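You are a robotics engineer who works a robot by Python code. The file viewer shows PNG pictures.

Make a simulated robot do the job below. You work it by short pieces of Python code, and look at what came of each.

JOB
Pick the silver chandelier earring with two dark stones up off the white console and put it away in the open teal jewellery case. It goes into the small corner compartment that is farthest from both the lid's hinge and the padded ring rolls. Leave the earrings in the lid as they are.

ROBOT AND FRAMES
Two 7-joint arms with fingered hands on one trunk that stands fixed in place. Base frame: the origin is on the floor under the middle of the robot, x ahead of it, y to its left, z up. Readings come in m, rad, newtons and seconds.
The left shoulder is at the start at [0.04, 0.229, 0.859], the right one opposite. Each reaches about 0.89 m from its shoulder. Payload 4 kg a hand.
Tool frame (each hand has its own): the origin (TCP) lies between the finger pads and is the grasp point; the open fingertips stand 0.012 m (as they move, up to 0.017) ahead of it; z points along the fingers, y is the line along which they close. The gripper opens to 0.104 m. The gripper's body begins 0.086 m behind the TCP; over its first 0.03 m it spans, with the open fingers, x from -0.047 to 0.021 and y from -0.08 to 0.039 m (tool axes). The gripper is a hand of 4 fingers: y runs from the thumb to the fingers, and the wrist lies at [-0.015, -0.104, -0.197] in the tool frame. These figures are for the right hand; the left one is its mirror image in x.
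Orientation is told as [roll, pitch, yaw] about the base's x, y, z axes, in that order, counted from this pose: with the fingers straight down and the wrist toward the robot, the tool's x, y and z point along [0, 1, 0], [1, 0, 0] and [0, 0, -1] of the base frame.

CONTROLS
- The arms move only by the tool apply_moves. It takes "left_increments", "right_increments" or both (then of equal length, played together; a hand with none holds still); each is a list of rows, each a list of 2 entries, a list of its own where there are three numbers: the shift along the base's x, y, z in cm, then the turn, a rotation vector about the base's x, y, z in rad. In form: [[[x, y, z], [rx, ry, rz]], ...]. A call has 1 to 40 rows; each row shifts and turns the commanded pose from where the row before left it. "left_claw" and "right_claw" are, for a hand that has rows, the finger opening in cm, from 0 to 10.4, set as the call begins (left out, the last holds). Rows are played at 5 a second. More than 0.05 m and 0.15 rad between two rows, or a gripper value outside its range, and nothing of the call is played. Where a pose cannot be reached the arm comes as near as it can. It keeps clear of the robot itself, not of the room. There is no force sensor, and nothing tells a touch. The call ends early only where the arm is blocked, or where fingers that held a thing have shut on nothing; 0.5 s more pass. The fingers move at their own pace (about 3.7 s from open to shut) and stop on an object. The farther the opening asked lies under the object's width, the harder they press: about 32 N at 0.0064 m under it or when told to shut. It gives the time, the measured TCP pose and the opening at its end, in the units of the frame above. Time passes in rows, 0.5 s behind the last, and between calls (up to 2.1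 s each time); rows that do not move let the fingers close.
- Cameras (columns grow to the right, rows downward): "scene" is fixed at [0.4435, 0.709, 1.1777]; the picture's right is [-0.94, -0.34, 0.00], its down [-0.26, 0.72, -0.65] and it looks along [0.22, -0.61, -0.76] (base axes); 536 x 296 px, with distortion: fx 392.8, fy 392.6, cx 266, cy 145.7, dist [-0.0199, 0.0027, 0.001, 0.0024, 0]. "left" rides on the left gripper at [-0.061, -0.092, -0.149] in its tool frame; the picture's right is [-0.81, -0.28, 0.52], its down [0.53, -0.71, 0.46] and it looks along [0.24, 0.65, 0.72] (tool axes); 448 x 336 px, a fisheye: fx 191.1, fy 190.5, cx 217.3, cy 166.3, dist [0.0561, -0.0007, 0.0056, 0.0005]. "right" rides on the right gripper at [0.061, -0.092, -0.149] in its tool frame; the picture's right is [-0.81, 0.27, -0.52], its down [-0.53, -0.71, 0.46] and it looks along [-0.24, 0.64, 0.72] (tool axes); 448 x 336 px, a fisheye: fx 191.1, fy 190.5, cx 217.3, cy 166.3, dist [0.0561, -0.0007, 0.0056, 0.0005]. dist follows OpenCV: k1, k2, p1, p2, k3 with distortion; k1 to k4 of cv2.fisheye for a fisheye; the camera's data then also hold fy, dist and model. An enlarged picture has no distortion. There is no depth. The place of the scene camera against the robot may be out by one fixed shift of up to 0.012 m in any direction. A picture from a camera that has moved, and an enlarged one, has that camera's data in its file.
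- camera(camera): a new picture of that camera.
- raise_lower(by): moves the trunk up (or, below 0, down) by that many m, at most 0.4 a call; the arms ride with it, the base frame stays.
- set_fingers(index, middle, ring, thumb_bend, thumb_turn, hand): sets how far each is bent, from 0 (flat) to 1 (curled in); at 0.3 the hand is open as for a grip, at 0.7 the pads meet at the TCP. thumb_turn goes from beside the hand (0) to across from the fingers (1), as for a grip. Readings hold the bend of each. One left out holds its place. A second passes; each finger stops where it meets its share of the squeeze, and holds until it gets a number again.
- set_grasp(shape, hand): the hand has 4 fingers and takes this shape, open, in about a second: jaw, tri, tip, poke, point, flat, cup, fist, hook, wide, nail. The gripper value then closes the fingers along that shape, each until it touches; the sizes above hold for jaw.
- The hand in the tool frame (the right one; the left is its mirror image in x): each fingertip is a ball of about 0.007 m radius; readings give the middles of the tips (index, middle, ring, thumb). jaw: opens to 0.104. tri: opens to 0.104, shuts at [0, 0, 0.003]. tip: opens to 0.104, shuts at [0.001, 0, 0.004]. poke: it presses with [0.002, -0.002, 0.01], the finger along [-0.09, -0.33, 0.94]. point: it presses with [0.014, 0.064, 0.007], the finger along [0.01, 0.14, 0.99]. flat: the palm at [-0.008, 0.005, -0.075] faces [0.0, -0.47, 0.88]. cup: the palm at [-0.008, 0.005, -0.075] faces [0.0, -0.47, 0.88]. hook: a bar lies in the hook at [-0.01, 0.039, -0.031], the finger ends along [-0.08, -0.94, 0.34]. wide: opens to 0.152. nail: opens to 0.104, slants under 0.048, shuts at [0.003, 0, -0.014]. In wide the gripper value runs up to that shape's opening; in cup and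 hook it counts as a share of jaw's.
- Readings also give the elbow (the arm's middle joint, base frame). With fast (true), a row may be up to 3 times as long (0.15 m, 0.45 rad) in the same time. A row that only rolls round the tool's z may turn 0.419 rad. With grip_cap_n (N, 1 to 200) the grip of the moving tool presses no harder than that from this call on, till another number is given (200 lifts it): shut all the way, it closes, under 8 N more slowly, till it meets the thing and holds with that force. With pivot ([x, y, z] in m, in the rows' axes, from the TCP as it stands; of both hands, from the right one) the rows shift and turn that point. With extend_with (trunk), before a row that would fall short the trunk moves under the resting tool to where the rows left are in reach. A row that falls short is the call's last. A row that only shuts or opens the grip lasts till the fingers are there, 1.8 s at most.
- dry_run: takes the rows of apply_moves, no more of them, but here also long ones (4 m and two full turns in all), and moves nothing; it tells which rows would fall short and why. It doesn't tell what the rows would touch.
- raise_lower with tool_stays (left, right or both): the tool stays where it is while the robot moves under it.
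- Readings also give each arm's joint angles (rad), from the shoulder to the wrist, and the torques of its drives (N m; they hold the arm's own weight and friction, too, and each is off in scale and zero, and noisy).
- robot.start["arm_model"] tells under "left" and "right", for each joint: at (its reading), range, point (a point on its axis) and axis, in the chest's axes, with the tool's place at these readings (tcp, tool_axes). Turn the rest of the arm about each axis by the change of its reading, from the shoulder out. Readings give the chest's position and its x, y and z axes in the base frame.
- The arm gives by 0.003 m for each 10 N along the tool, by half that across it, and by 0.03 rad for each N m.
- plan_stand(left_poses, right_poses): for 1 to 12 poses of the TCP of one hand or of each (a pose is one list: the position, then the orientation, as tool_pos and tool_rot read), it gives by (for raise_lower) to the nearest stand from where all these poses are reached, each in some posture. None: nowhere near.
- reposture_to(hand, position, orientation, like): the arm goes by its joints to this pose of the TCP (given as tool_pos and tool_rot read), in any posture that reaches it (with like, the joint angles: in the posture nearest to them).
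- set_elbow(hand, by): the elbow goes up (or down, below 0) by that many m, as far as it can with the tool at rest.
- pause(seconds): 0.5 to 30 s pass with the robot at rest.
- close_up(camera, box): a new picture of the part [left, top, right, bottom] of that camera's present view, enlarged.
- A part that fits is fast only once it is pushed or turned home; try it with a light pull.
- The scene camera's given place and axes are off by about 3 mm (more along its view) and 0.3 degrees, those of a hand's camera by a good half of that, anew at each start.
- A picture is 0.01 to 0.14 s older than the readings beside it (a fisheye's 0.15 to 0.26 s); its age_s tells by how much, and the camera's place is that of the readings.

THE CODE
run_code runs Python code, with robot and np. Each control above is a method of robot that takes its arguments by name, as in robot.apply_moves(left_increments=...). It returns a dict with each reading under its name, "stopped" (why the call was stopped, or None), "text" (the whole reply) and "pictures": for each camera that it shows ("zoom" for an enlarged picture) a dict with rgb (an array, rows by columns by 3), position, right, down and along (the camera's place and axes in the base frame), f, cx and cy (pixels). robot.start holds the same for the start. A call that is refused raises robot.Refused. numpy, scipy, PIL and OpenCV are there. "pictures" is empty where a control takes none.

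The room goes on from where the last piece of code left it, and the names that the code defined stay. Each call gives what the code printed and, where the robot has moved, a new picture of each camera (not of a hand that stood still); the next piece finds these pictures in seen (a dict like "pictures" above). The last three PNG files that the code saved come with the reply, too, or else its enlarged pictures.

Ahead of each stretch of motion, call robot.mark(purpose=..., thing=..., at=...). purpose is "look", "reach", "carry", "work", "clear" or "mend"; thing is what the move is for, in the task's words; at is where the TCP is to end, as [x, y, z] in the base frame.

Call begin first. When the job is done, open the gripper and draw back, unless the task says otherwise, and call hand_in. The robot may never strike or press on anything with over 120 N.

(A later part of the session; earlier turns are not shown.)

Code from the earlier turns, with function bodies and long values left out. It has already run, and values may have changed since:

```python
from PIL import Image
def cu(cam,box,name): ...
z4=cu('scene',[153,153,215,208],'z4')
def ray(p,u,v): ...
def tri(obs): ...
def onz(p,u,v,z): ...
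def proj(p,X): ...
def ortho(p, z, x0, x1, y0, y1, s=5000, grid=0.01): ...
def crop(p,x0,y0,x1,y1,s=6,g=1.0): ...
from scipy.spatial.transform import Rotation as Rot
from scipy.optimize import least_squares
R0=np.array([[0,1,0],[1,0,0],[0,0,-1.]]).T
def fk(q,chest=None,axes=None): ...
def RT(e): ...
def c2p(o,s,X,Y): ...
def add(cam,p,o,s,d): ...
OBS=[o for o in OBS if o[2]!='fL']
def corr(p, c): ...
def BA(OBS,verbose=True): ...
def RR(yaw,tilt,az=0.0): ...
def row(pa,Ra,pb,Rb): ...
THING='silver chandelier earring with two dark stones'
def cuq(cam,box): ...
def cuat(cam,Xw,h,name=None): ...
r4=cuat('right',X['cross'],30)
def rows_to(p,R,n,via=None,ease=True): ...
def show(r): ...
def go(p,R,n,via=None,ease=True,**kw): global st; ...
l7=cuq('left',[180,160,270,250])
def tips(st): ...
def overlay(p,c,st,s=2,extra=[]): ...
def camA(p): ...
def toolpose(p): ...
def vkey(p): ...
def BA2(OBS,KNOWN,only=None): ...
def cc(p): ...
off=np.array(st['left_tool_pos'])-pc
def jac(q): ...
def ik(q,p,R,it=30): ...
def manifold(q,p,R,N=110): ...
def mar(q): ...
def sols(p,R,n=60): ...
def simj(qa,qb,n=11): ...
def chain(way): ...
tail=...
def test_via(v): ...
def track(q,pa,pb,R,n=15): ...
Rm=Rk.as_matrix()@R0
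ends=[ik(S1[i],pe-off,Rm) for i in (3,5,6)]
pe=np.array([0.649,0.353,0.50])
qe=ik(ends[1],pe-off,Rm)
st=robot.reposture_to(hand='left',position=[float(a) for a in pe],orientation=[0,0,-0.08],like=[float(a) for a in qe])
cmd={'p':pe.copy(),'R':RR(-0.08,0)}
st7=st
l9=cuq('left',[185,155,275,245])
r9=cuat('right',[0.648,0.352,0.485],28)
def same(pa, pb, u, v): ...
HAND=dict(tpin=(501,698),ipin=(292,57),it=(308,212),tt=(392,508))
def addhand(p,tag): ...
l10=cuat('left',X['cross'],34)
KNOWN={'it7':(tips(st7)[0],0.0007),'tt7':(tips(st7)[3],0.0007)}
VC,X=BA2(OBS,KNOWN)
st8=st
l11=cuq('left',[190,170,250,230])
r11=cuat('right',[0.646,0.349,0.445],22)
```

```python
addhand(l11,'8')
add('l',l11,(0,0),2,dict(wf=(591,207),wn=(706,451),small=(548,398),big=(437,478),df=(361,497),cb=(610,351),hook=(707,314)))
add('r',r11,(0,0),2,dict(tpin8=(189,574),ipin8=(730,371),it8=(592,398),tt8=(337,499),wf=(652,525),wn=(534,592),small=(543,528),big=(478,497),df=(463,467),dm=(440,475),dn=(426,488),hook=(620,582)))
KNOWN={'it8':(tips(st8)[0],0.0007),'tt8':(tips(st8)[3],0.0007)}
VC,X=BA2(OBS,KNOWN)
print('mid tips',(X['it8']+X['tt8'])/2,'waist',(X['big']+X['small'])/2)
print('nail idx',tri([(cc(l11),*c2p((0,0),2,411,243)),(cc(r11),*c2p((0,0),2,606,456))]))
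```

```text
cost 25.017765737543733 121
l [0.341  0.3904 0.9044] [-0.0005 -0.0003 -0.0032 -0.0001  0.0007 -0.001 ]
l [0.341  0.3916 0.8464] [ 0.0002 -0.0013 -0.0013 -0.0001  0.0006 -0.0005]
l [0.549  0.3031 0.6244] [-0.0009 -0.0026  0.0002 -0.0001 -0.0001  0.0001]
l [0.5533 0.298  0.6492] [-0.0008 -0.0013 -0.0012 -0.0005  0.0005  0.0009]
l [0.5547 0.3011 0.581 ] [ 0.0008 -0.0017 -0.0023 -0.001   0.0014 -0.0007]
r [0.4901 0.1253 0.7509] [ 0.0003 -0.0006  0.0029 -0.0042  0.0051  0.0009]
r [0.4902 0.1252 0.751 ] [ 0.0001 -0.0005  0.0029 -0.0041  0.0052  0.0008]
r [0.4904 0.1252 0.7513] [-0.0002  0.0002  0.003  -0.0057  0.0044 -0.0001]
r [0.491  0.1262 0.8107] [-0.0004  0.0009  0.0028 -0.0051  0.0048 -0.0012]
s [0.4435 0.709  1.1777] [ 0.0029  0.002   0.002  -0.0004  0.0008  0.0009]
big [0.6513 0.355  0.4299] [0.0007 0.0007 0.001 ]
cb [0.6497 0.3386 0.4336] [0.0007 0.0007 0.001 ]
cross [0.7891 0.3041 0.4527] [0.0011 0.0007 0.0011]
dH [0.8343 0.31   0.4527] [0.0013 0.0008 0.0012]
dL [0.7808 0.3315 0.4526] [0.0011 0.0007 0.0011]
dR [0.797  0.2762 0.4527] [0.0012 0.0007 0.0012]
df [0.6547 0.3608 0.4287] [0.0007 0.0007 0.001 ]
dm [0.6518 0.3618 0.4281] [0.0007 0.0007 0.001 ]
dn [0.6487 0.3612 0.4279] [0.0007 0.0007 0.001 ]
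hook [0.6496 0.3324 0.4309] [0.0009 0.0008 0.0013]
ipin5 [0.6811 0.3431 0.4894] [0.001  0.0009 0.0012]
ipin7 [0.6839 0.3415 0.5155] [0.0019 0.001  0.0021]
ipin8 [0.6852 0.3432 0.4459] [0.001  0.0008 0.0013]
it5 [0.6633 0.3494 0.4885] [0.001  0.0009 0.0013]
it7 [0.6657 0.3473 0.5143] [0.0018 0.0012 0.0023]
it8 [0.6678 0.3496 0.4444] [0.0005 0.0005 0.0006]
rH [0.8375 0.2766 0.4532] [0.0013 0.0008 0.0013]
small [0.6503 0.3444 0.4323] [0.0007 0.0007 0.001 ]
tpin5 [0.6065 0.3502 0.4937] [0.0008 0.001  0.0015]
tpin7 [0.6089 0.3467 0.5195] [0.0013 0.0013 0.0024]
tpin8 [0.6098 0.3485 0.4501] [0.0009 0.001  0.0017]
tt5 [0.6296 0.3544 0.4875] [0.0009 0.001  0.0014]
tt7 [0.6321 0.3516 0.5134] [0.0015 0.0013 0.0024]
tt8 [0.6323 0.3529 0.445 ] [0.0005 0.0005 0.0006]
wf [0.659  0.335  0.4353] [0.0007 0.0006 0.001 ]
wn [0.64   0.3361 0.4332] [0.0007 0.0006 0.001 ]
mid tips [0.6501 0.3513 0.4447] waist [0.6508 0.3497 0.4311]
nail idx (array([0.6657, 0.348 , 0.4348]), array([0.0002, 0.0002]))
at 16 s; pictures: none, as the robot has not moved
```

```python
robot.mark(purpose='reach',thing=THING,at=[0.6506,0.3526,0.4215])
go(cmd['p']+[0.0005,-0.001,-0.0087],cmd['R'],3)
st=robot.apply_moves(left_increments=[[[0,0,0],[0,0,0]]]*2,left_claw=0,grip_cap_n=5);show(st)
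st9=st
l12=cuq('left',[190,170,250,230]);Image.fromarray(crop(l12,0,0,448,448,2,0.7)).save('a.png')
r12=cuat('right',[0.648,0.349,0.440],16);Image.fromarray(crop(r12,0,0,448,448,2,0.7)).save('b.png')
```

```text
stopped None
time_s 16.9
left_tool_pos [0.6511, 0.352, 0.4226]
left_tool_rot [-0.001, 0.002, -0.076]
left_opening 0.02
left_bend [0.72, 0.93, 0.95, 0.5, 1.0]
left_fingertips [[-0.0031, 0.018, -0.0141], [0.0086, -0.0048, -0.0468], [0.0259, -0.0063, -0.0549], [-0.0018, -0.0178, -0.015]]
left_joint angles [0.918, 0.873, -1.052, 1.375, 0.911, -0.871, 0.445]
left_joint torques [19.42, 5.15, 8.82, 2.6, -0.22, 0.96, -0.05]
left_elbow [0.2404, 0.4773, 0.6678]
chest position [0.011, 0.0004, 0.801]
stopped None
time_s 18.8
left_tool_pos [0.6511, 0.3522, 0.423]
left_tool_rot [0.001, 0.002, -0.074]
left_opening 0.0012
left_bend [0.76, 0.97, 0.99, 0.5, 1.0]
left_fingertips [[-0.0037, 0.0047, -0.0143], [0.0091, -0.0043, -0.0543], [0.0256, -0.0074, -0.061], [-0.0023, -0.0108, -0.0145]]
left_joint angles [0.918, 0.873, -1.052, 1.377, 0.909, -0.873, 0.447]
left_joint torques [19.68, 5.11, 8.68, 2.91, -0.19, 0.68, -0.05]
left_elbow [0.2404, 0.4773, 0.6678]
chest position [0.0109, 0.0003, 0.8011]
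at 19 s; pictures: scene, left, a.png, b.png
```

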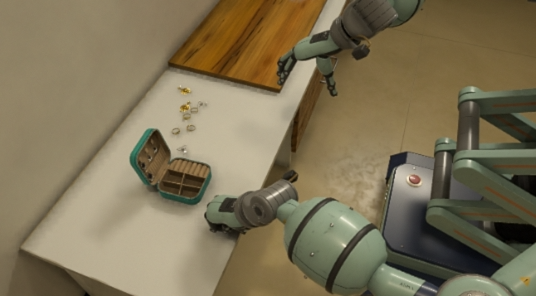

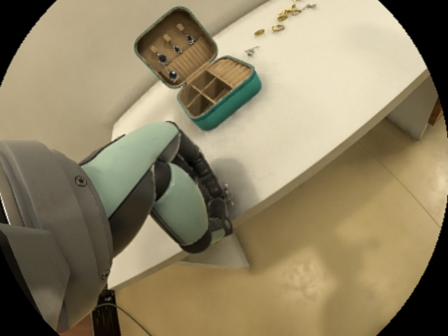

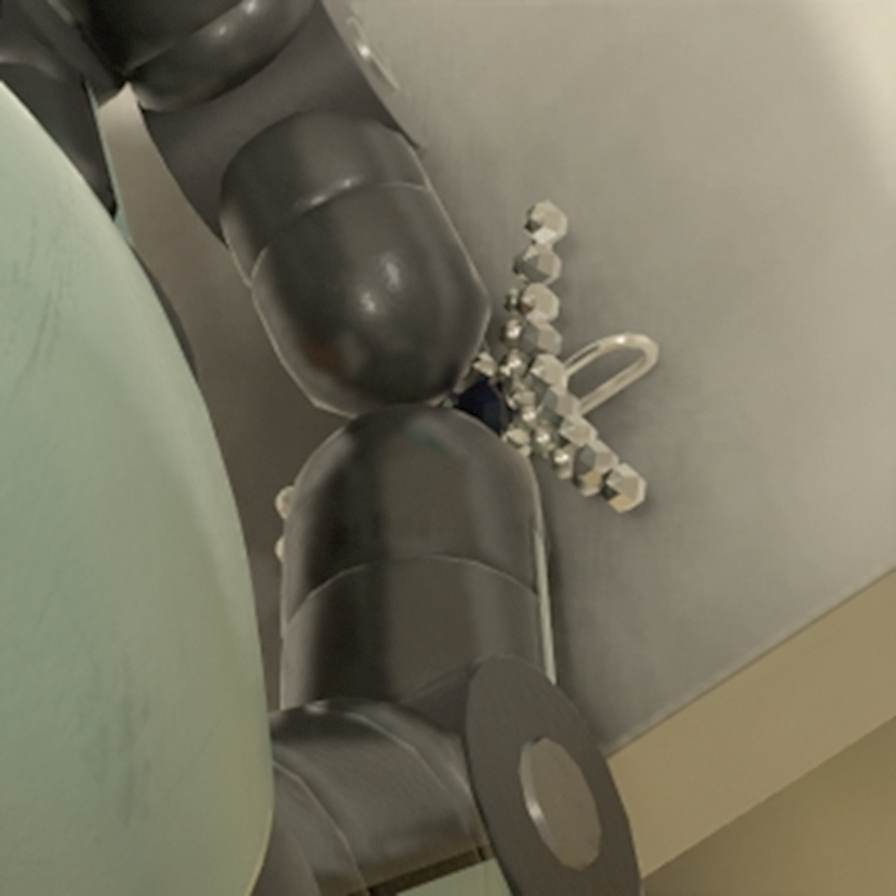

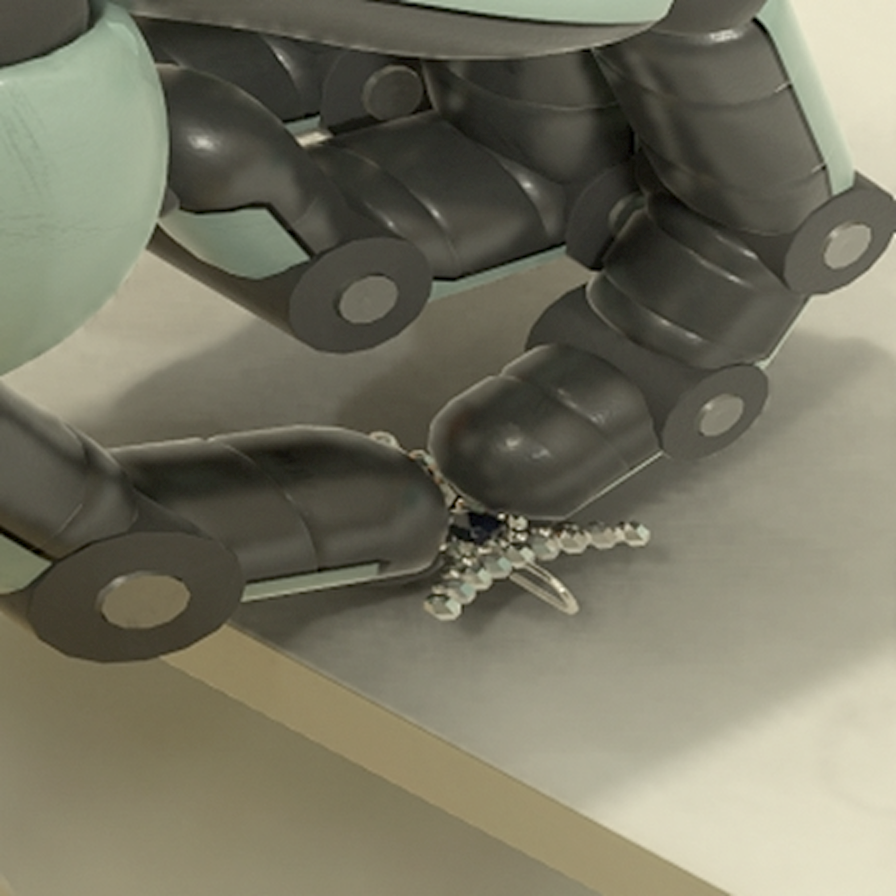

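```python
robot.mark(purpose='carry',thing=THING,at=[0.651,0.352,0.446])
go(cmd['p']+[0,0,0.024],cmd['R'],3,ease=False)
st10=st
l13=cuq('left',[190,170,250,230]);Image.fromarray(crop(l13,0,0,448,448,2,0.7)).save('a.png')
r13=cuat('right',[0.648,0.349,0.458],16);Image.fromarray(crop(r13,0,0,448,448,2,0.7)).save('b.png')
```

```text
stopped None
time_s 19.9
left_tool_pos [0.6499, 0.3524, 0.446]
left_tool_rot [-0.001, 0.002, -0.074]
left_opening 0.0015
left_bend [0.76, 0.97, 0.99, 0.5, 1.0]
left_fingertips [[-0.0037, 0.0047, -0.0143], [0.0078, -0.004, -0.0545], [0.0247, -0.006, -0.0623], [-0.0023, -0.0108, -0.0145]]
left_joint angles [0.942, 0.894, -1.038, 1.419, 0.925, -0.923, 0.45]
left_joint torques [20.75, 5.71, 9.93, 2.96, -0.04, 0.8, -0.09]
left_elbow [0.238, 0.4799, 0.6781]
chest position [0.011, 0.0004, 0.801]
at 20 s; pictures: scene, left, a.png, b.png
```

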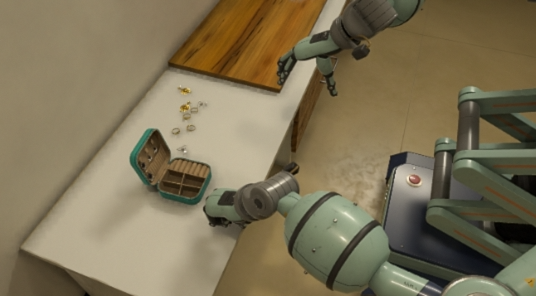

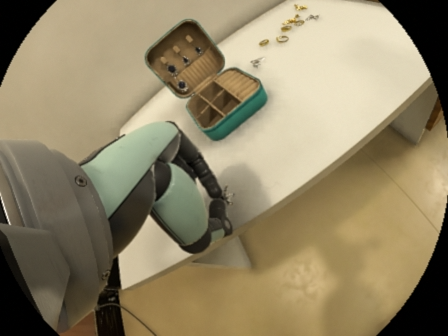

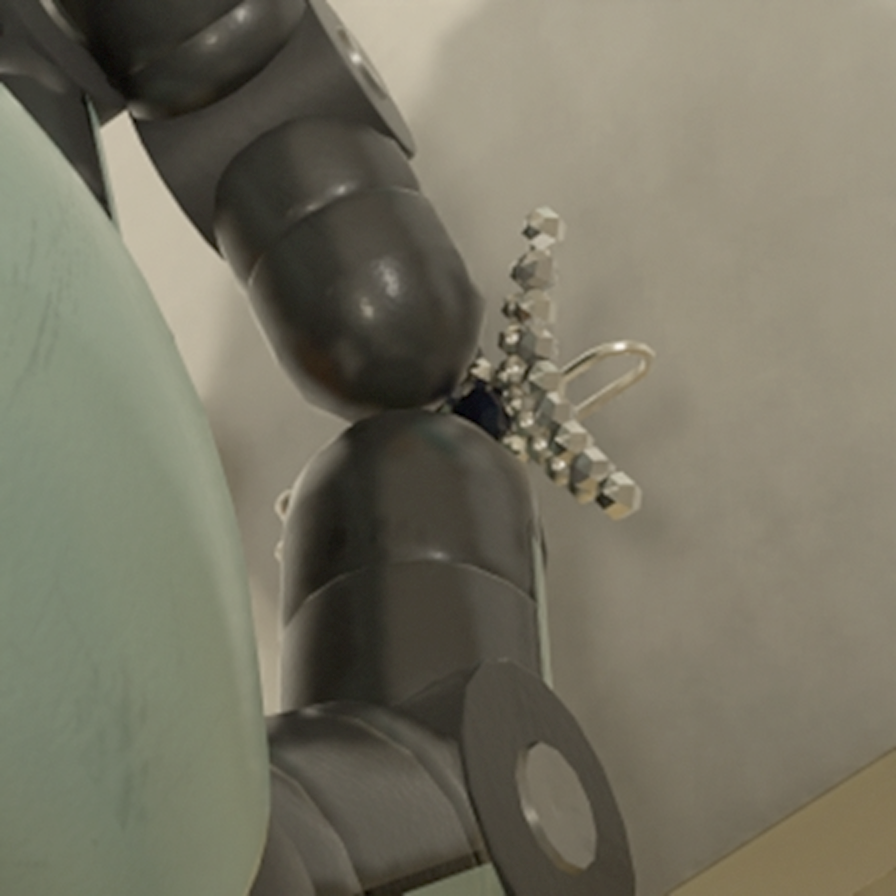

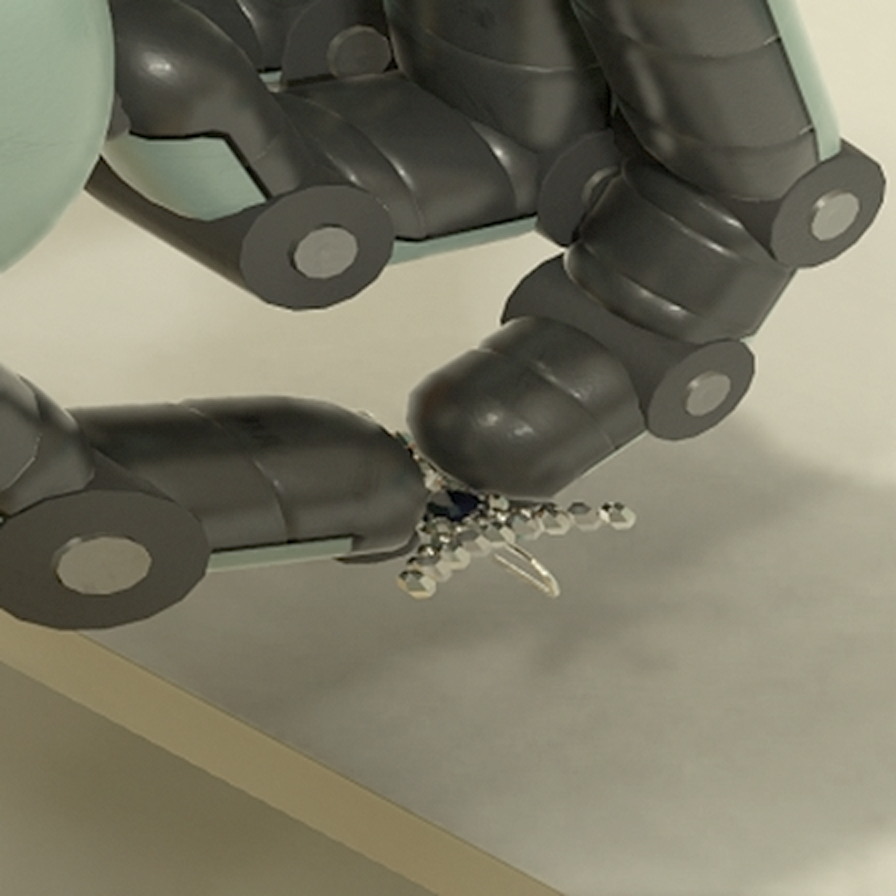

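```python
l14=cuat('left',X['cross'],36);Image.fromarray(crop(l14,0,0,448,448,2,0.7)).save('a.png')
rowsI=[]
for z in (0.4527,0.455):
    rowsI.append(np.hstack([ortho(cc(p),z,0.735,0.80,0.29,0.345,8000,0.005) for p in (z4,r4,l10)]))
Image.fromarray(np.vstack(rowsI)).save('o.png')
print('floor',tri([(cc(l10),*c2p((0,0),2,382,745)),(cc(r4),170,260)]))
```

```text
floor (array([0.7798, 0.3317, 0.431 ]), array([0.0004, 0.0004]))
at 20 s; pictures: a.png, o.png
```

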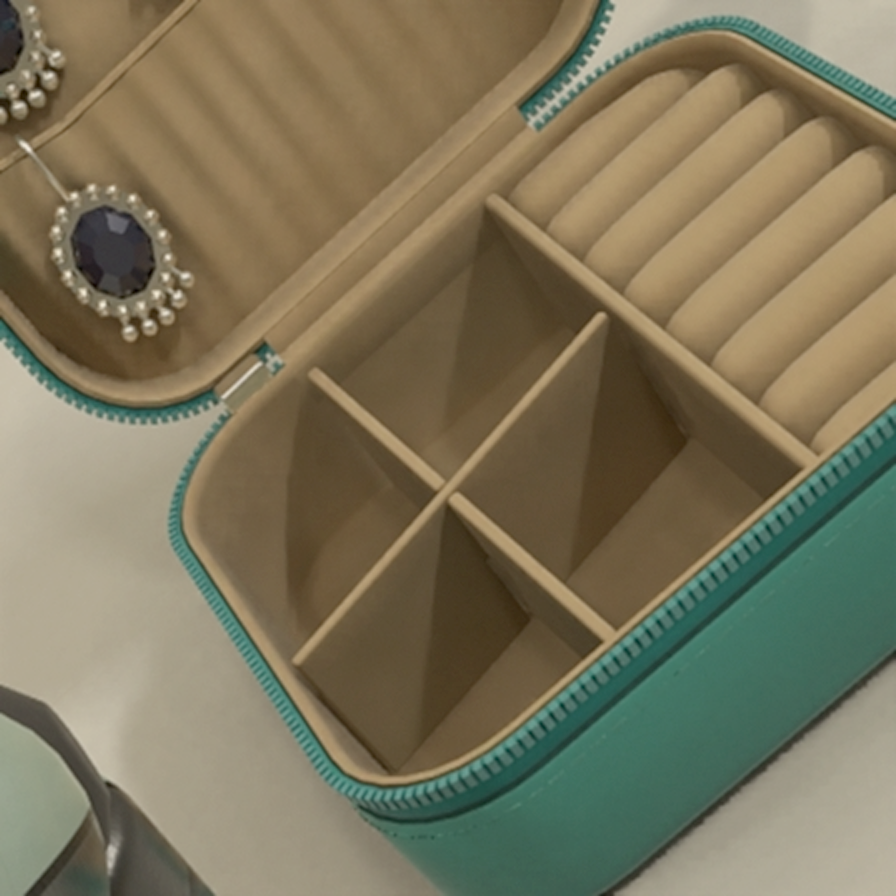

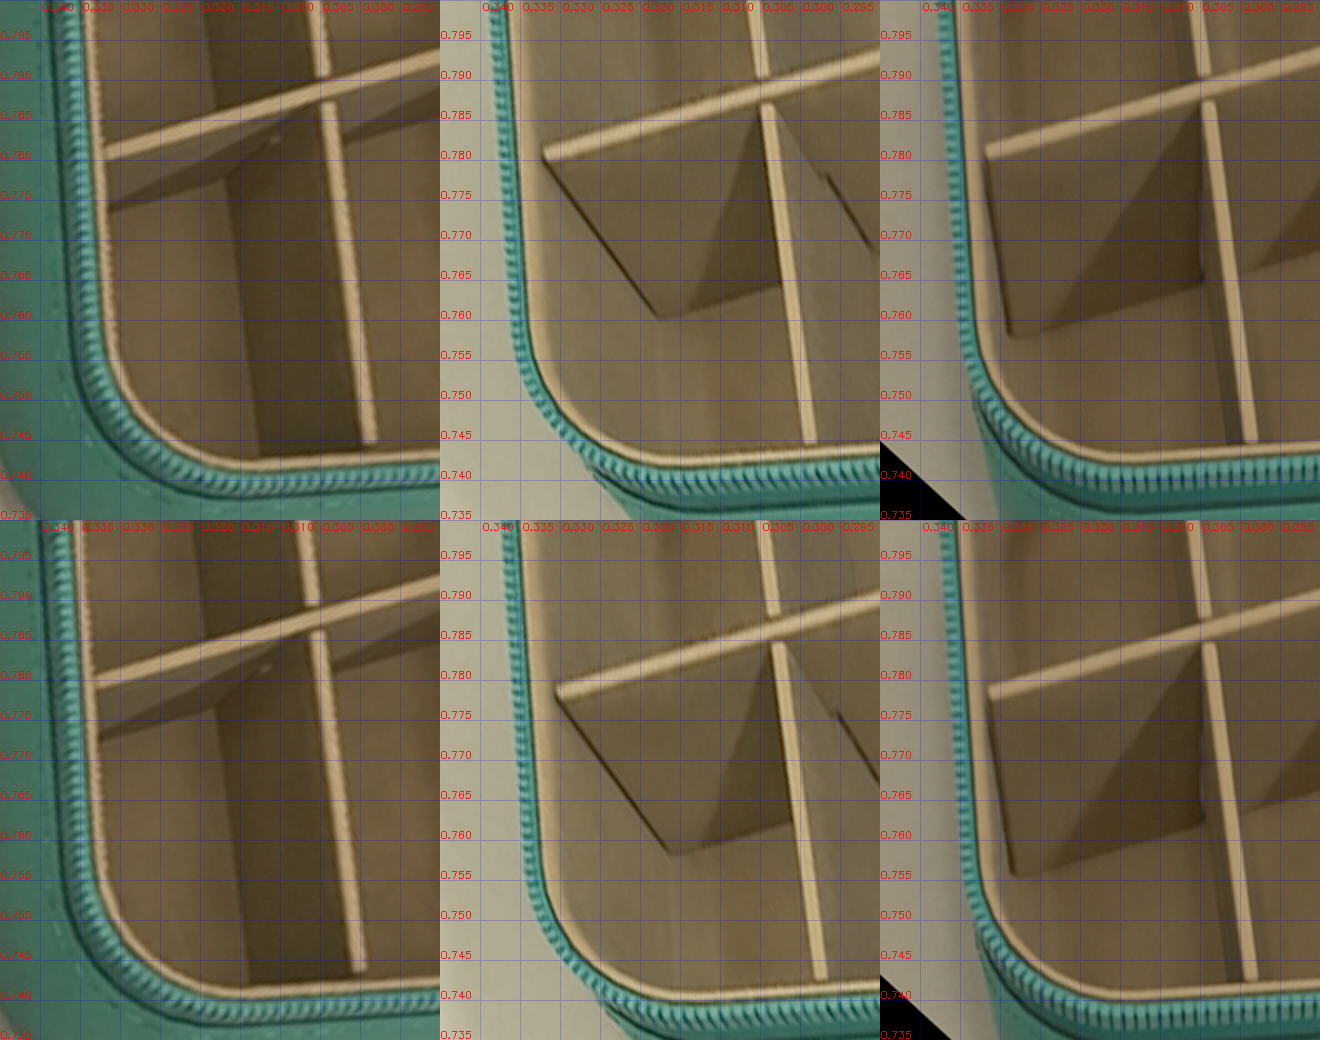

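```python
add('l',l14,(0,0),2,dict(dL=(297,661),cross=(447,491),dH=(314,371),dR=(603,316),rH=(491,198)))
add('l',l13,(0,0),2,dict(wfH=(543,227),wnH=(619,495),cbH=(546,378),hookH=(650,355),tpinH=(548,808),ipinH=(360,60),itH=(380,322),ttH=(410,533)))
add('r',r13,(0,0),2,dict(wfH=(618,516),wnH=(417,582),cbH=(497,534),hookH=(555,593),tpinH=(103,565),ipinH=(709,394),itH=(495,424),ttH=(315,472)))
print(r13['position'],r11['position'],r13['along'],r11['along'])
Xold=dict(X)
VC,X=BA2(OBS,KNOWN,only=['cross','wfH','wnH','cbH','hookH','tpinH','ipinH','itH','ttH'])
print(tips(st10))
names=['wf','wn','cb','hook','small','big','df','dm','dn'];M=np.array([X[n] for n in names]);c0=M.mean(0)
def fr(x):
    W=Rot.from_rotvec(x[3:]).apply(M-c0)+c0+x[:3]
    r=[(W[i]-X[n+'H']) for i,n in enumerate(names[:4])]
    for n,p,uv in (('df',l13,(292,505)),('dm',l13,(293,550)),('small',r13,(453,503)),('small',l13,(476,410))):
        o,d=ray(cc(p),*c2p((0,0),2,*uv));e=W[names.index(n)]-o;r.append(e-d*(e@d))
    return np.concatenate(r)*1000
s=least_squares(fr,np.r_[0,0,0.024,0,0,0]);print(s.x,s.cost)
EH=Rot.from_rotvec(s.x[3:]).apply(M-c0)+c0+s.x[:3];print(dict(zip(names,EH)))
poly=np.array([(0.7875,0.305),(0.7799,0.3315),(0.7581,0.3305),(0.7531,0.3293),(0.7485,0.3263),(0.7446,0.3213),(0.7429,0.315),(0.7438,0.2996)])+(X['cross']-Xold['cross'])[:2]
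ed=np.roll(poly,-1,0)-poly;nrm=np.stack([-ed[:,1],ed[:,0]],1);nrm/=np.linalg.norm(nrm,axis=1)[:,None]
def clear(W): return np.einsum('pej,ej->pe',W[:,None,:2]-poly[None],nrm)
print(clear(np.array([[0.765,0.316,0]])))
from scipy.optimize import linprog
tcpH=np.array(st10['left_tool_pos'])+((X['itH']+X['ttH'])/2-(tips(st10)[0]+tips(st10)[3])/2);print('tcpH',tcpH,cmd['p'])
RH=Rot.from_euler('xyz',st10['left_tool_rot']);EL=RH.inv().apply(EH-tcpH)
def best(R):
    W=R.apply(EL);c=clear(W).min(0)
    s=linprog([0,0,-1],A_ub=np.c_[-nrm,np.ones(len(nrm))],b_ub=c,bounds=[(None,None)]*3);return s.x
for yaw in np.arange(-0.8,1.5,0.15):
    b=best(RR(yaw,0));w=np.r_[b[:2],0.449]+RR(yaw,0).as_matrix()@R0@np.array([0.015,-0.104,-0.197])
    print('%.2f'%yaw,b,'%.3f'%np.linalg.norm(w-[0.039,0.229,0.801]))
```

```text
[0.4902 0.1253 0.751 ] [0.4902 0.1252 0.751 ] [ 0.6425 -0.2435 -0.7266] [ 0.6425 -0.2434 -0.7266]
cost 29.30323511629209 142
l [0.341  0.3904 0.9044] [-0.0004 -0.0003 -0.0032 -0.      0.0006 -0.001 ]
l [0.341  0.3916 0.8464] [ 0.0002 -0.0012 -0.0014 -0.0001  0.0005 -0.0005]
l [0.549  0.3031 0.6244] [-0.0009 -0.0026  0.0002 -0.0001 -0.0003  0.0001]
l [0.5533 0.298  0.6492] [-0.0008 -0.0013 -0.0012 -0.0005  0.0004  0.0009]
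l [0.5546 0.2985 0.5966] [ 0.0003 -0.0006 -0.0017 -0.0009  0.001  -0.0003]
l [0.5547 0.3011 0.581 ] [ 0.0008 -0.0017 -0.0023 -0.001   0.0014 -0.0007]
r [0.4901 0.1253 0.7509] [ 0.0003 -0.0006  0.0029 -0.004   0.0052  0.0007]
r [0.4902 0.1252 0.751 ] [ 0.0001 -0.0005  0.0029 -0.0039  0.0052  0.0006]
r [0.4902 0.1253 0.751 ] [ 0.0001 -0.0003  0.0029 -0.0041  0.0051  0.0002]
r [0.4904 0.1252 0.7513] [-0.0003  0.0002  0.0031 -0.0056  0.0044 -0.0002]
r [0.491  0.1262 0.8107] [-0.0004  0.0009  0.0029 -0.005   0.0048 -0.0013]
s [0.4435 0.709  1.1777] [ 0.0028  0.002   0.0021 -0.0004  0.0008  0.001 ]
cbH [0.6449 0.3395 0.4572] [0.002  0.0013 0.0028]
cross [0.789  0.3041 0.4527] [0.0011 0.0007 0.0011]
hookH [0.644  0.3336 0.4539] [0.0019 0.0012 0.0028]
ipinH [0.6718 0.3405 0.4608] [0.0022 0.0012 0.0025]
itH [0.654  0.3472 0.4605] [0.0021 0.0014 0.0028]
tpinH [0.6169 0.3474 0.4653] [0.0019 0.0017 0.0032]
ttH [0.6387 0.3502 0.4613] [0.0021 0.0016 0.0031]
wfH [0.654  0.3351 0.4578] [0.002  0.0012 0.0027]
wnH [0.6352 0.3385 0.4575] [0.0019 0.0014 0.0029]
[[0.6543 0.3484 0.4603]
 [0.6466 0.3605 0.5005]
 [0.6459 0.3775 0.5083]
 [0.639  0.3509 0.4605]]
[-0.0039  0.0009  0.0232  0.0005  0.0988 -0.1134] 0.5286995807671563
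{'wf': array([0.654 , 0.335 , 0.4578]), 'wn': array([0.6352, 0.3383, 0.4575]), 'cb': array([0.6451, 0.3397, 0.4569]), 'hook': array([0.644 , 0.3336, 0.4543]), 'small': array([0.6463, 0.3453, 0.4556]), 'big': array([0.6481, 0.3558, 0.453 ]), 'df': array([0.652 , 0.3612, 0.4514]), 'dm': array([0.6493, 0.3625, 0.4511]), 'dn': array([0.6461, 0.3623, 0.4513])}
[[0.0186 0.0148 0.0157 0.0177 0.0194 0.0211 0.0221 0.0136]]
tcpH [0.6496 0.3515 0.4465] [0.6505 0.3526 0.4463]
-0.80 [0.7654 0.3187 0.002 ] 0.705
-0.65 [0.7635 0.3188 0.0011] 0.689
-0.50 [0.7621 0.3189 0.0005] 0.675
-0.35 [0.7609 0.319  0.0002] 0.663
-0.20 [0.7602 0.3191 0.0002] 0.653
-0.05 [0.761  0.3194 0.0002] 0.648
0.10 [ 0.7603  0.3199 -0.0001] 0.643
0.25 [ 0.7618  0.3204 -0.0003] 0.643
0.40 [ 0.7634  0.3209 -0.    ] 0.645
0.55 [0.7626 0.3209 0.0003] 0.648
0.70 [0.7631 0.3216 0.0002] 0.655
0.85 [0.7644 0.3223 0.0004] 0.664
1.00 [0.7656 0.3228 0.0009] 0.676
1.15 [0.7641 0.3227 0.0016] 0.687
1.30 [0.7626 0.3224 0.0024] 0.699
1.45 [0.7615 0.3217 0.0033] 0.712
at 20 s; pictures: none, as the robot has not moved
```

```python
for yaw in (0.9,1.1,1.25,1.4,1.55,1.7):
  for roll in (-0.3,-0.4,-0.5,-0.6):
    R=Rot.from_euler('xyz',[roll,0,yaw]);b=best(R);p=np.r_[b[:2],0.448];w=p+R.as_matrix()@R0@np.array([0.015,-0.104,-0.197])
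    t=robot.dry_run(left_increments=chain([(p+[0,0,0.03],R),(p,R)]))['text'].split('\n')[0][:100]
    print(yaw,roll,b,'%.3f'%np.linalg.norm(w-[0.039,0.229,0.801]),t)
```

```text
0.9 -0.3 [0.7658 0.3208 0.0016] 0.631 every row is in reach
0.9 -0.4 [0.7659 0.3202 0.0021] 0.621 every row is in reach
0.9 -0.5 [0.766  0.3197 0.0026] 0.612 every row is in reach
0.9 -0.6 [0.7661 0.3191 0.0033] 0.606 every row is in reach
1.1 -0.3 [0.7672 0.3218 0.0022] 0.640 every row is in reach
1.1 -0.4 [0.7675 0.3214 0.0026] 0.628 every row is in reach
1.1 -0.5 [0.7676 0.3209 0.0031] 0.617 every row is in reach
1.1 -0.6 [0.7676 0.3205 0.0036] 0.607 every row is in reach
1.25 -0.3 [0.7659 0.322  0.0029] 0.648 every row is in reach
1.25 -0.4 [0.767  0.3218 0.0033] 0.635 every row is in reach
1.25 -0.5 [0.7681 0.3216 0.0037] 0.624 every row is in reach
1.25 -0.6 [0.7685 0.3214 0.0041] 0.613 every row is in reach
1.4 -0.3 [0.7648 0.322  0.0038] 0.659 every row is in reach
1.4 -0.4 [0.766  0.322  0.0041] 0.645 every row is in reach
1.4 -0.5 [0.7673 0.322  0.0044] 0.633 every row is in reach
1.4 -0.6 [0.7686 0.322  0.0048] 0.623 every row is in reach
1.55 -0.3 [0.7631 0.3214 0.0045] 0.671 left hand would fall short: row 2 (row 2: the arm is stretched; short by 0.019 m and 0.0 rad; no cle
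1.55 -0.4 [0.7631 0.3212 0.0046] 0.656 every row is in reach
1.55 -0.5 [0.7629 0.3211 0.0046] 0.642 every row is in reach
1.55 -0.6 [0.7626 0.3209 0.0047] 0.630 every row is in reach
1.7 -0.3 [0.7601 0.3196 0.0044] 0.684 left hand would fall short: row 1, 2 (row 1: the arm is stretched; short by 0.006 m and 0.087 rad; n
1.7 -0.4 [0.7604 0.3196 0.0045] 0.669 left hand would fall short: row 2 (row 2: the arm is stretched; short by 0.005 m and 0.0 rad; no cle
1.7 -0.5 [0.7605 0.3197 0.0045] 0.656 every row is in reach
1.7 -0.6 [0.7606 0.3198 0.0046] 0.645 every row is in reach
at 20 s; pictures: scene
```

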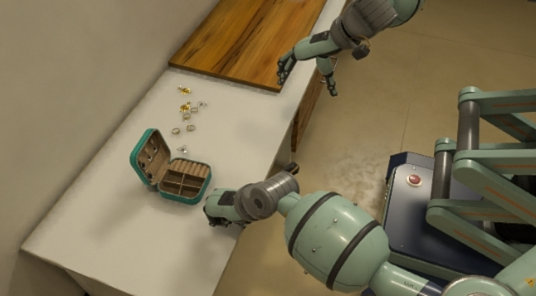

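```python
Rp=Rot.from_euler('xyz',[-0.45,0,1.5]);b=best(Rp);print(b)
hov=np.r_[b[:2],0.466]
d=robot.dry_run(left_increments=rows_to(hov,Rp,20,via=[0.69,0.34,0.515])+[[[0,0,-0.5],[0,0,0]]]*4)['text'];print(d)
if d.startswith('every row'):
    robot.mark(purpose='carry',thing=THING,at=[float(b[0]),float(b[1]),0.451])
    go(hov,Rp,20,via=[0.69,0.34,0.515]);print([l for l in st['text'].split('\n') if 'reach' in l])
    st11=st
    l15=cuq('left',[195,135,325,265]);Image.fromarray(crop(l15,0,0,448,448,2,0.7)).save('a.png')
    r15=cuat('right',[0.765,0.317,0.46],28);Image.fromarray(crop(r15,0,0,448,448,2,0.7)).save('b.png')
    s15=cuat('scene',[0.775,0.317,0.46],25);Image.fromarray(crop(s15,0,0,536,294,2,0.7)).save('c.png')
```

```text
[0.7646 0.3217 0.0046]
every row is in reach
left fingertips at the last pose, as now bent (base frame): [[0.762, 0.327, 0.46], [0.734, 0.32, 0.491], [0.715, 0.319, 0.491], [0.759, 0.311, 0.46]]
stopped None
time_s 24.1
left_tool_pos [0.765, 0.3223, 0.4671]
left_tool_rot [-0.446, 0.0, 1.497]
left_opening 0.0015
left_bend [0.76, 0.97, 0.99, 0.5, 1.0]
left_fingertips [[-0.0037, 0.0047, -0.0143], [0.0078, -0.004, -0.0545], [0.0247, -0.006, -0.0623], [-0.0023, -0.0108, -0.0145]]
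left_joint angles [1.072, 0.307, -0.869, 0.838, 0.117, -1.414, 2.047]
left_joint torques [26.43, 1.65, 5.35, 4.98, -0.79, 0.35, -0.16]
left_elbow [0.3419, 0.3117, 0.656]
chest position [0.0093, -0.0004, 0.799]
[]
at 24 s; pictures: scene, left, a.png, b.png, c.png
```

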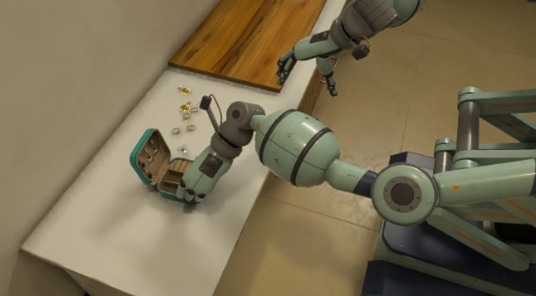

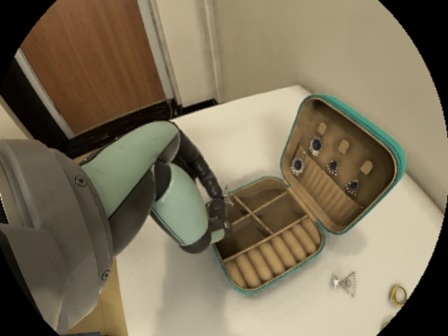

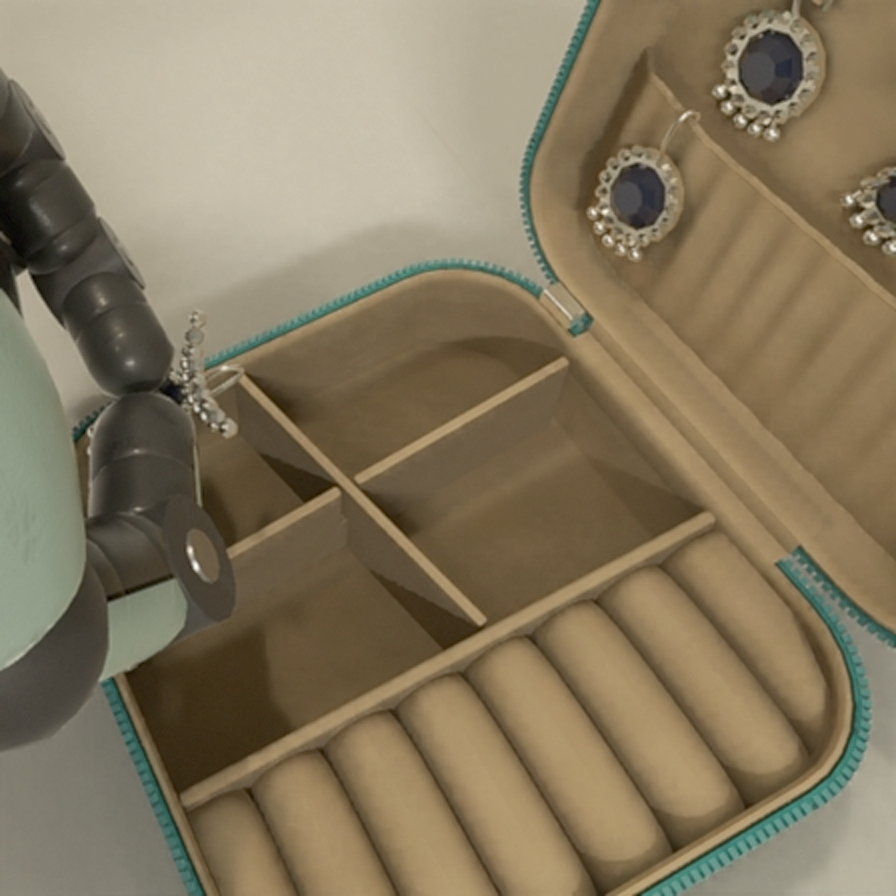

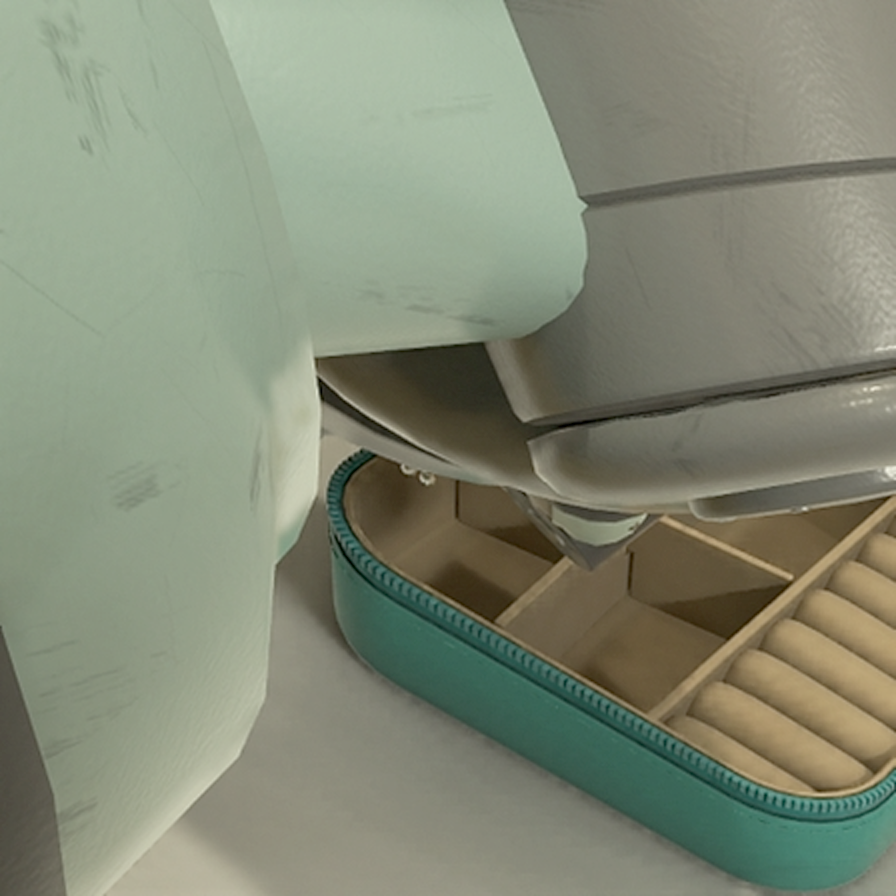

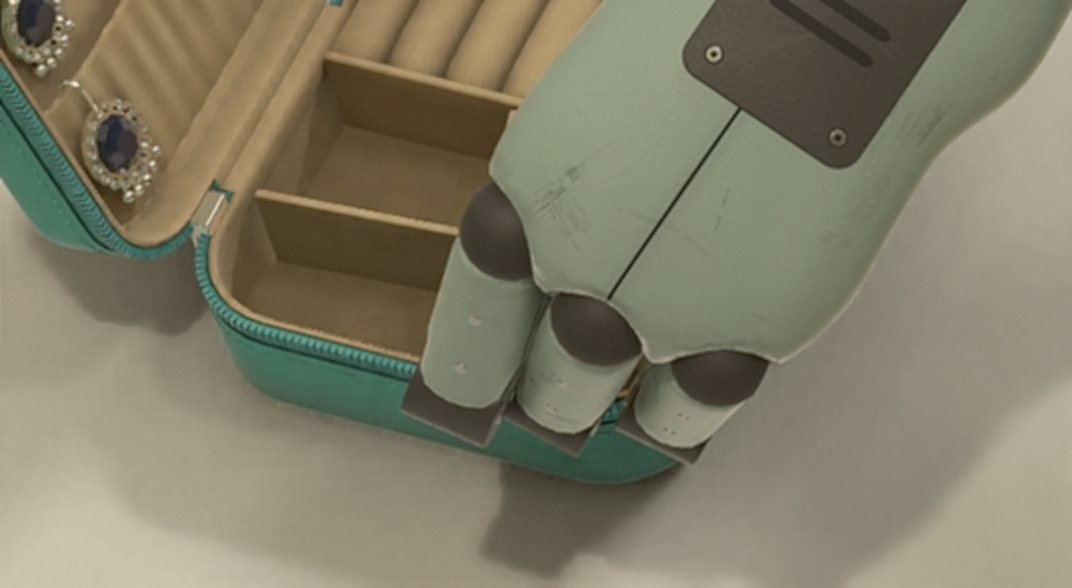

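```python
add('l',l15,(0,0),2,dict(dL=(243,377),cross=(348,485),dH=(566,361),dR=(483,622),rH=(713,517)))
VC,X=BA2(OBS,KNOWN,only=['cross','dL','wfH','wnH','hookH'])
ca,cb_=cc(l13),cc(l15)
def carry(Pw,ca,cb_): return (np.linalg.solve(camA(ca),(Pw-ca['position']).T).T)@camA(cb_).T+cb_['position']
dH_=np.mean([X[n+'H']-EH[i] for i,n in enumerate(names[:4])],0)
EN=carry(EH+dH_,ca,cb_)
for n,e,c in zip(names,EN,clear(EN)): print(n,e,c.min())
print((proj(cb_,EN)+.5)*2-.5)
print('r15',(proj(corr(r15,VC[vkey(r13)]),np.vstack([EN[-2:],X['dR']]))+.5)*2-.5)
HN=carry(np.array([X[k] for k in ('itH','ttH','ipinH','tpinH')]),ca,cb_);print(HN,tips(st11))
s=linprog([0,0,-1],A_ub=np.c_[-nrm,np.ones(len(nrm))],b_ub=clear(EN).min(0),bounds=[(None,None)]*3);print(s.x,clear(EN).min(0))
```

```text
cost 33.77896127252321 147
l [0.341  0.3904 0.9044] [-0.0006  0.0001 -0.0035  0.0001  0.0002 -0.0016]
l [0.341  0.3916 0.8464] [ 0.     -0.0008 -0.0017  0.0002  0.     -0.0009]
l [0.549  0.3031 0.6244] [-0.001  -0.0024  0.0003  0.0002 -0.0009 -0.0005]
l [0.5533 0.298  0.6492] [-0.0009 -0.0011 -0.0012 -0.0002 -0.0003  0.0003]
l [0.5546 0.2985 0.5966] [ 0.0001 -0.0004 -0.0017 -0.0007  0.0005 -0.0009]
l [0.5547 0.3011 0.581 ] [ 0.0007 -0.0016 -0.0023 -0.0007  0.0009 -0.0007]
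l [0.7488 0.2326 0.6273] [-0.0014  0.001  -0.003  -0.0007 -0.001   0.0023]
r [0.4901 0.1253 0.7509] [ 0.0002 -0.0006  0.0028 -0.0032  0.0056  0.0003]
r [0.4902 0.1252 0.751 ] [-0.     -0.0005  0.0028 -0.0032  0.0057  0.0002]
r [0.4902 0.1253 0.751 ] [-0.0001 -0.0003  0.0028 -0.0033  0.0055 -0.0002]
r [0.4904 0.1252 0.7513] [-0.0004  0.0002  0.003  -0.0048  0.0049 -0.0006]
r [0.491  0.1262 0.8107] [-0.0006  0.0009  0.0027 -0.0041  0.0052 -0.0017]
s [0.4435 0.709  1.1777] [ 0.0027  0.0021  0.001  -0.0004  0.0007  0.0009]
cross [0.7891 0.3045 0.4528] [0.001  0.0007 0.0011]
dL [0.7813 0.3318 0.4524] [0.001  0.0007 0.0011]
hookH [0.6441 0.334  0.4537] [0.0019 0.0012 0.0028]
wfH [0.6541 0.3354 0.4576] [0.002  0.0012 0.0027]
wnH [0.6353 0.3388 0.4573] [0.0019 0.0013 0.0029]
wf [0.7733 0.3264 0.4833] 0.004861400441129344
wn [0.7704 0.3075 0.4822] 0.004540656028676716
cb [0.7694 0.3174 0.4808] 0.013637832786288714
hook [0.776  0.3163 0.481 ] 0.00788391522531499
small [0.7649 0.3185 0.4771] 0.012350689003291854
big [0.7565 0.3202 0.4702] 0.009519334965684707
df [0.7523 0.324  0.4664] 0.004028174859602116
dm [0.7513 0.3212 0.4656] 0.00532995358154641
dn [0.7514 0.3181 0.466 ] 0.007376007617966493
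[[198.6835 318.2704]
 [229.141  426.8705]
 [198.4287 380.7599]
 [241.052  369.981 ]
 [170.8423 398.0661]
 [122.8117 429.9796]
 [ 94.3056 431.5754]
 [ 94.3879 450.2002]
 [101.008  465.3325]]
r15 [[402.4958 469.4463]
 [421.014  479.5548]
 [792.7553 577.4561]]
[[0.7612 0.3265 0.4805]
 [0.758  0.3111 0.4804]
 [0.7672 0.3443 0.4832]
 [0.7587 0.2895 0.4859]] [[0.7625 0.3272 0.4816]
 [0.7342 0.3206 0.5129]
 [0.7155 0.3199 0.5127]
 [0.76   0.3118 0.4812]]
[0.0016 0.0003 0.0046] [0.0077 0.0049 0.005  0.004  0.0044 0.0065 0.0087 0.0045]
at 24 s; pictures: none, as the robot has not moved
```

```python
tg=cmd['p']+[0.0012,0.0003,-0.0155]
robot.mark(purpose='carry',thing=THING,at=[float(a) for a in tg])
go(tg,cmd['R'],5);print([l for l in st['text'].split('\n') if 'reach' in l])
st12=st
l16=cuq('left',[195,125,325,255]);Image.fromarray(crop(l16,0,0,448,448,2,0.7)).save('a.png')
r16=cuat('right',[0.765,0.317,0.45],20);Image.fromarray(crop(r16,0,0,448,448,2,0.7)).save('b.png')
```

```text
stopped None
time_s 25.3
left_tool_pos [0.7651, 0.3233, 0.4509]
left_tool_rot [-0.445, -0.001, 1.502]
left_opening 0.0015
left_bend [0.76, 0.97, 0.99, 0.5, 1.0]
left_fingertips [[-0.0037, 0.0047, -0.0143], [0.0078, -0.004, -0.0545], [0.0247, -0.006, -0.0623], [-0.0023, -0.0108, -0.0145]]
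left_joint angles [1.066, 0.284, -0.871, 0.782, 0.103, -1.375, 2.063]
left_joint torques [25.95, 1.99, 4.88, 5.17, -0.77, 0.33, -0.09]
left_elbow [0.345, 0.301, 0.6529]
chest position [0.0093, -0.0003, 0.799]
[]
at 25 s; pictures: scene, left, a.png, b.png
```

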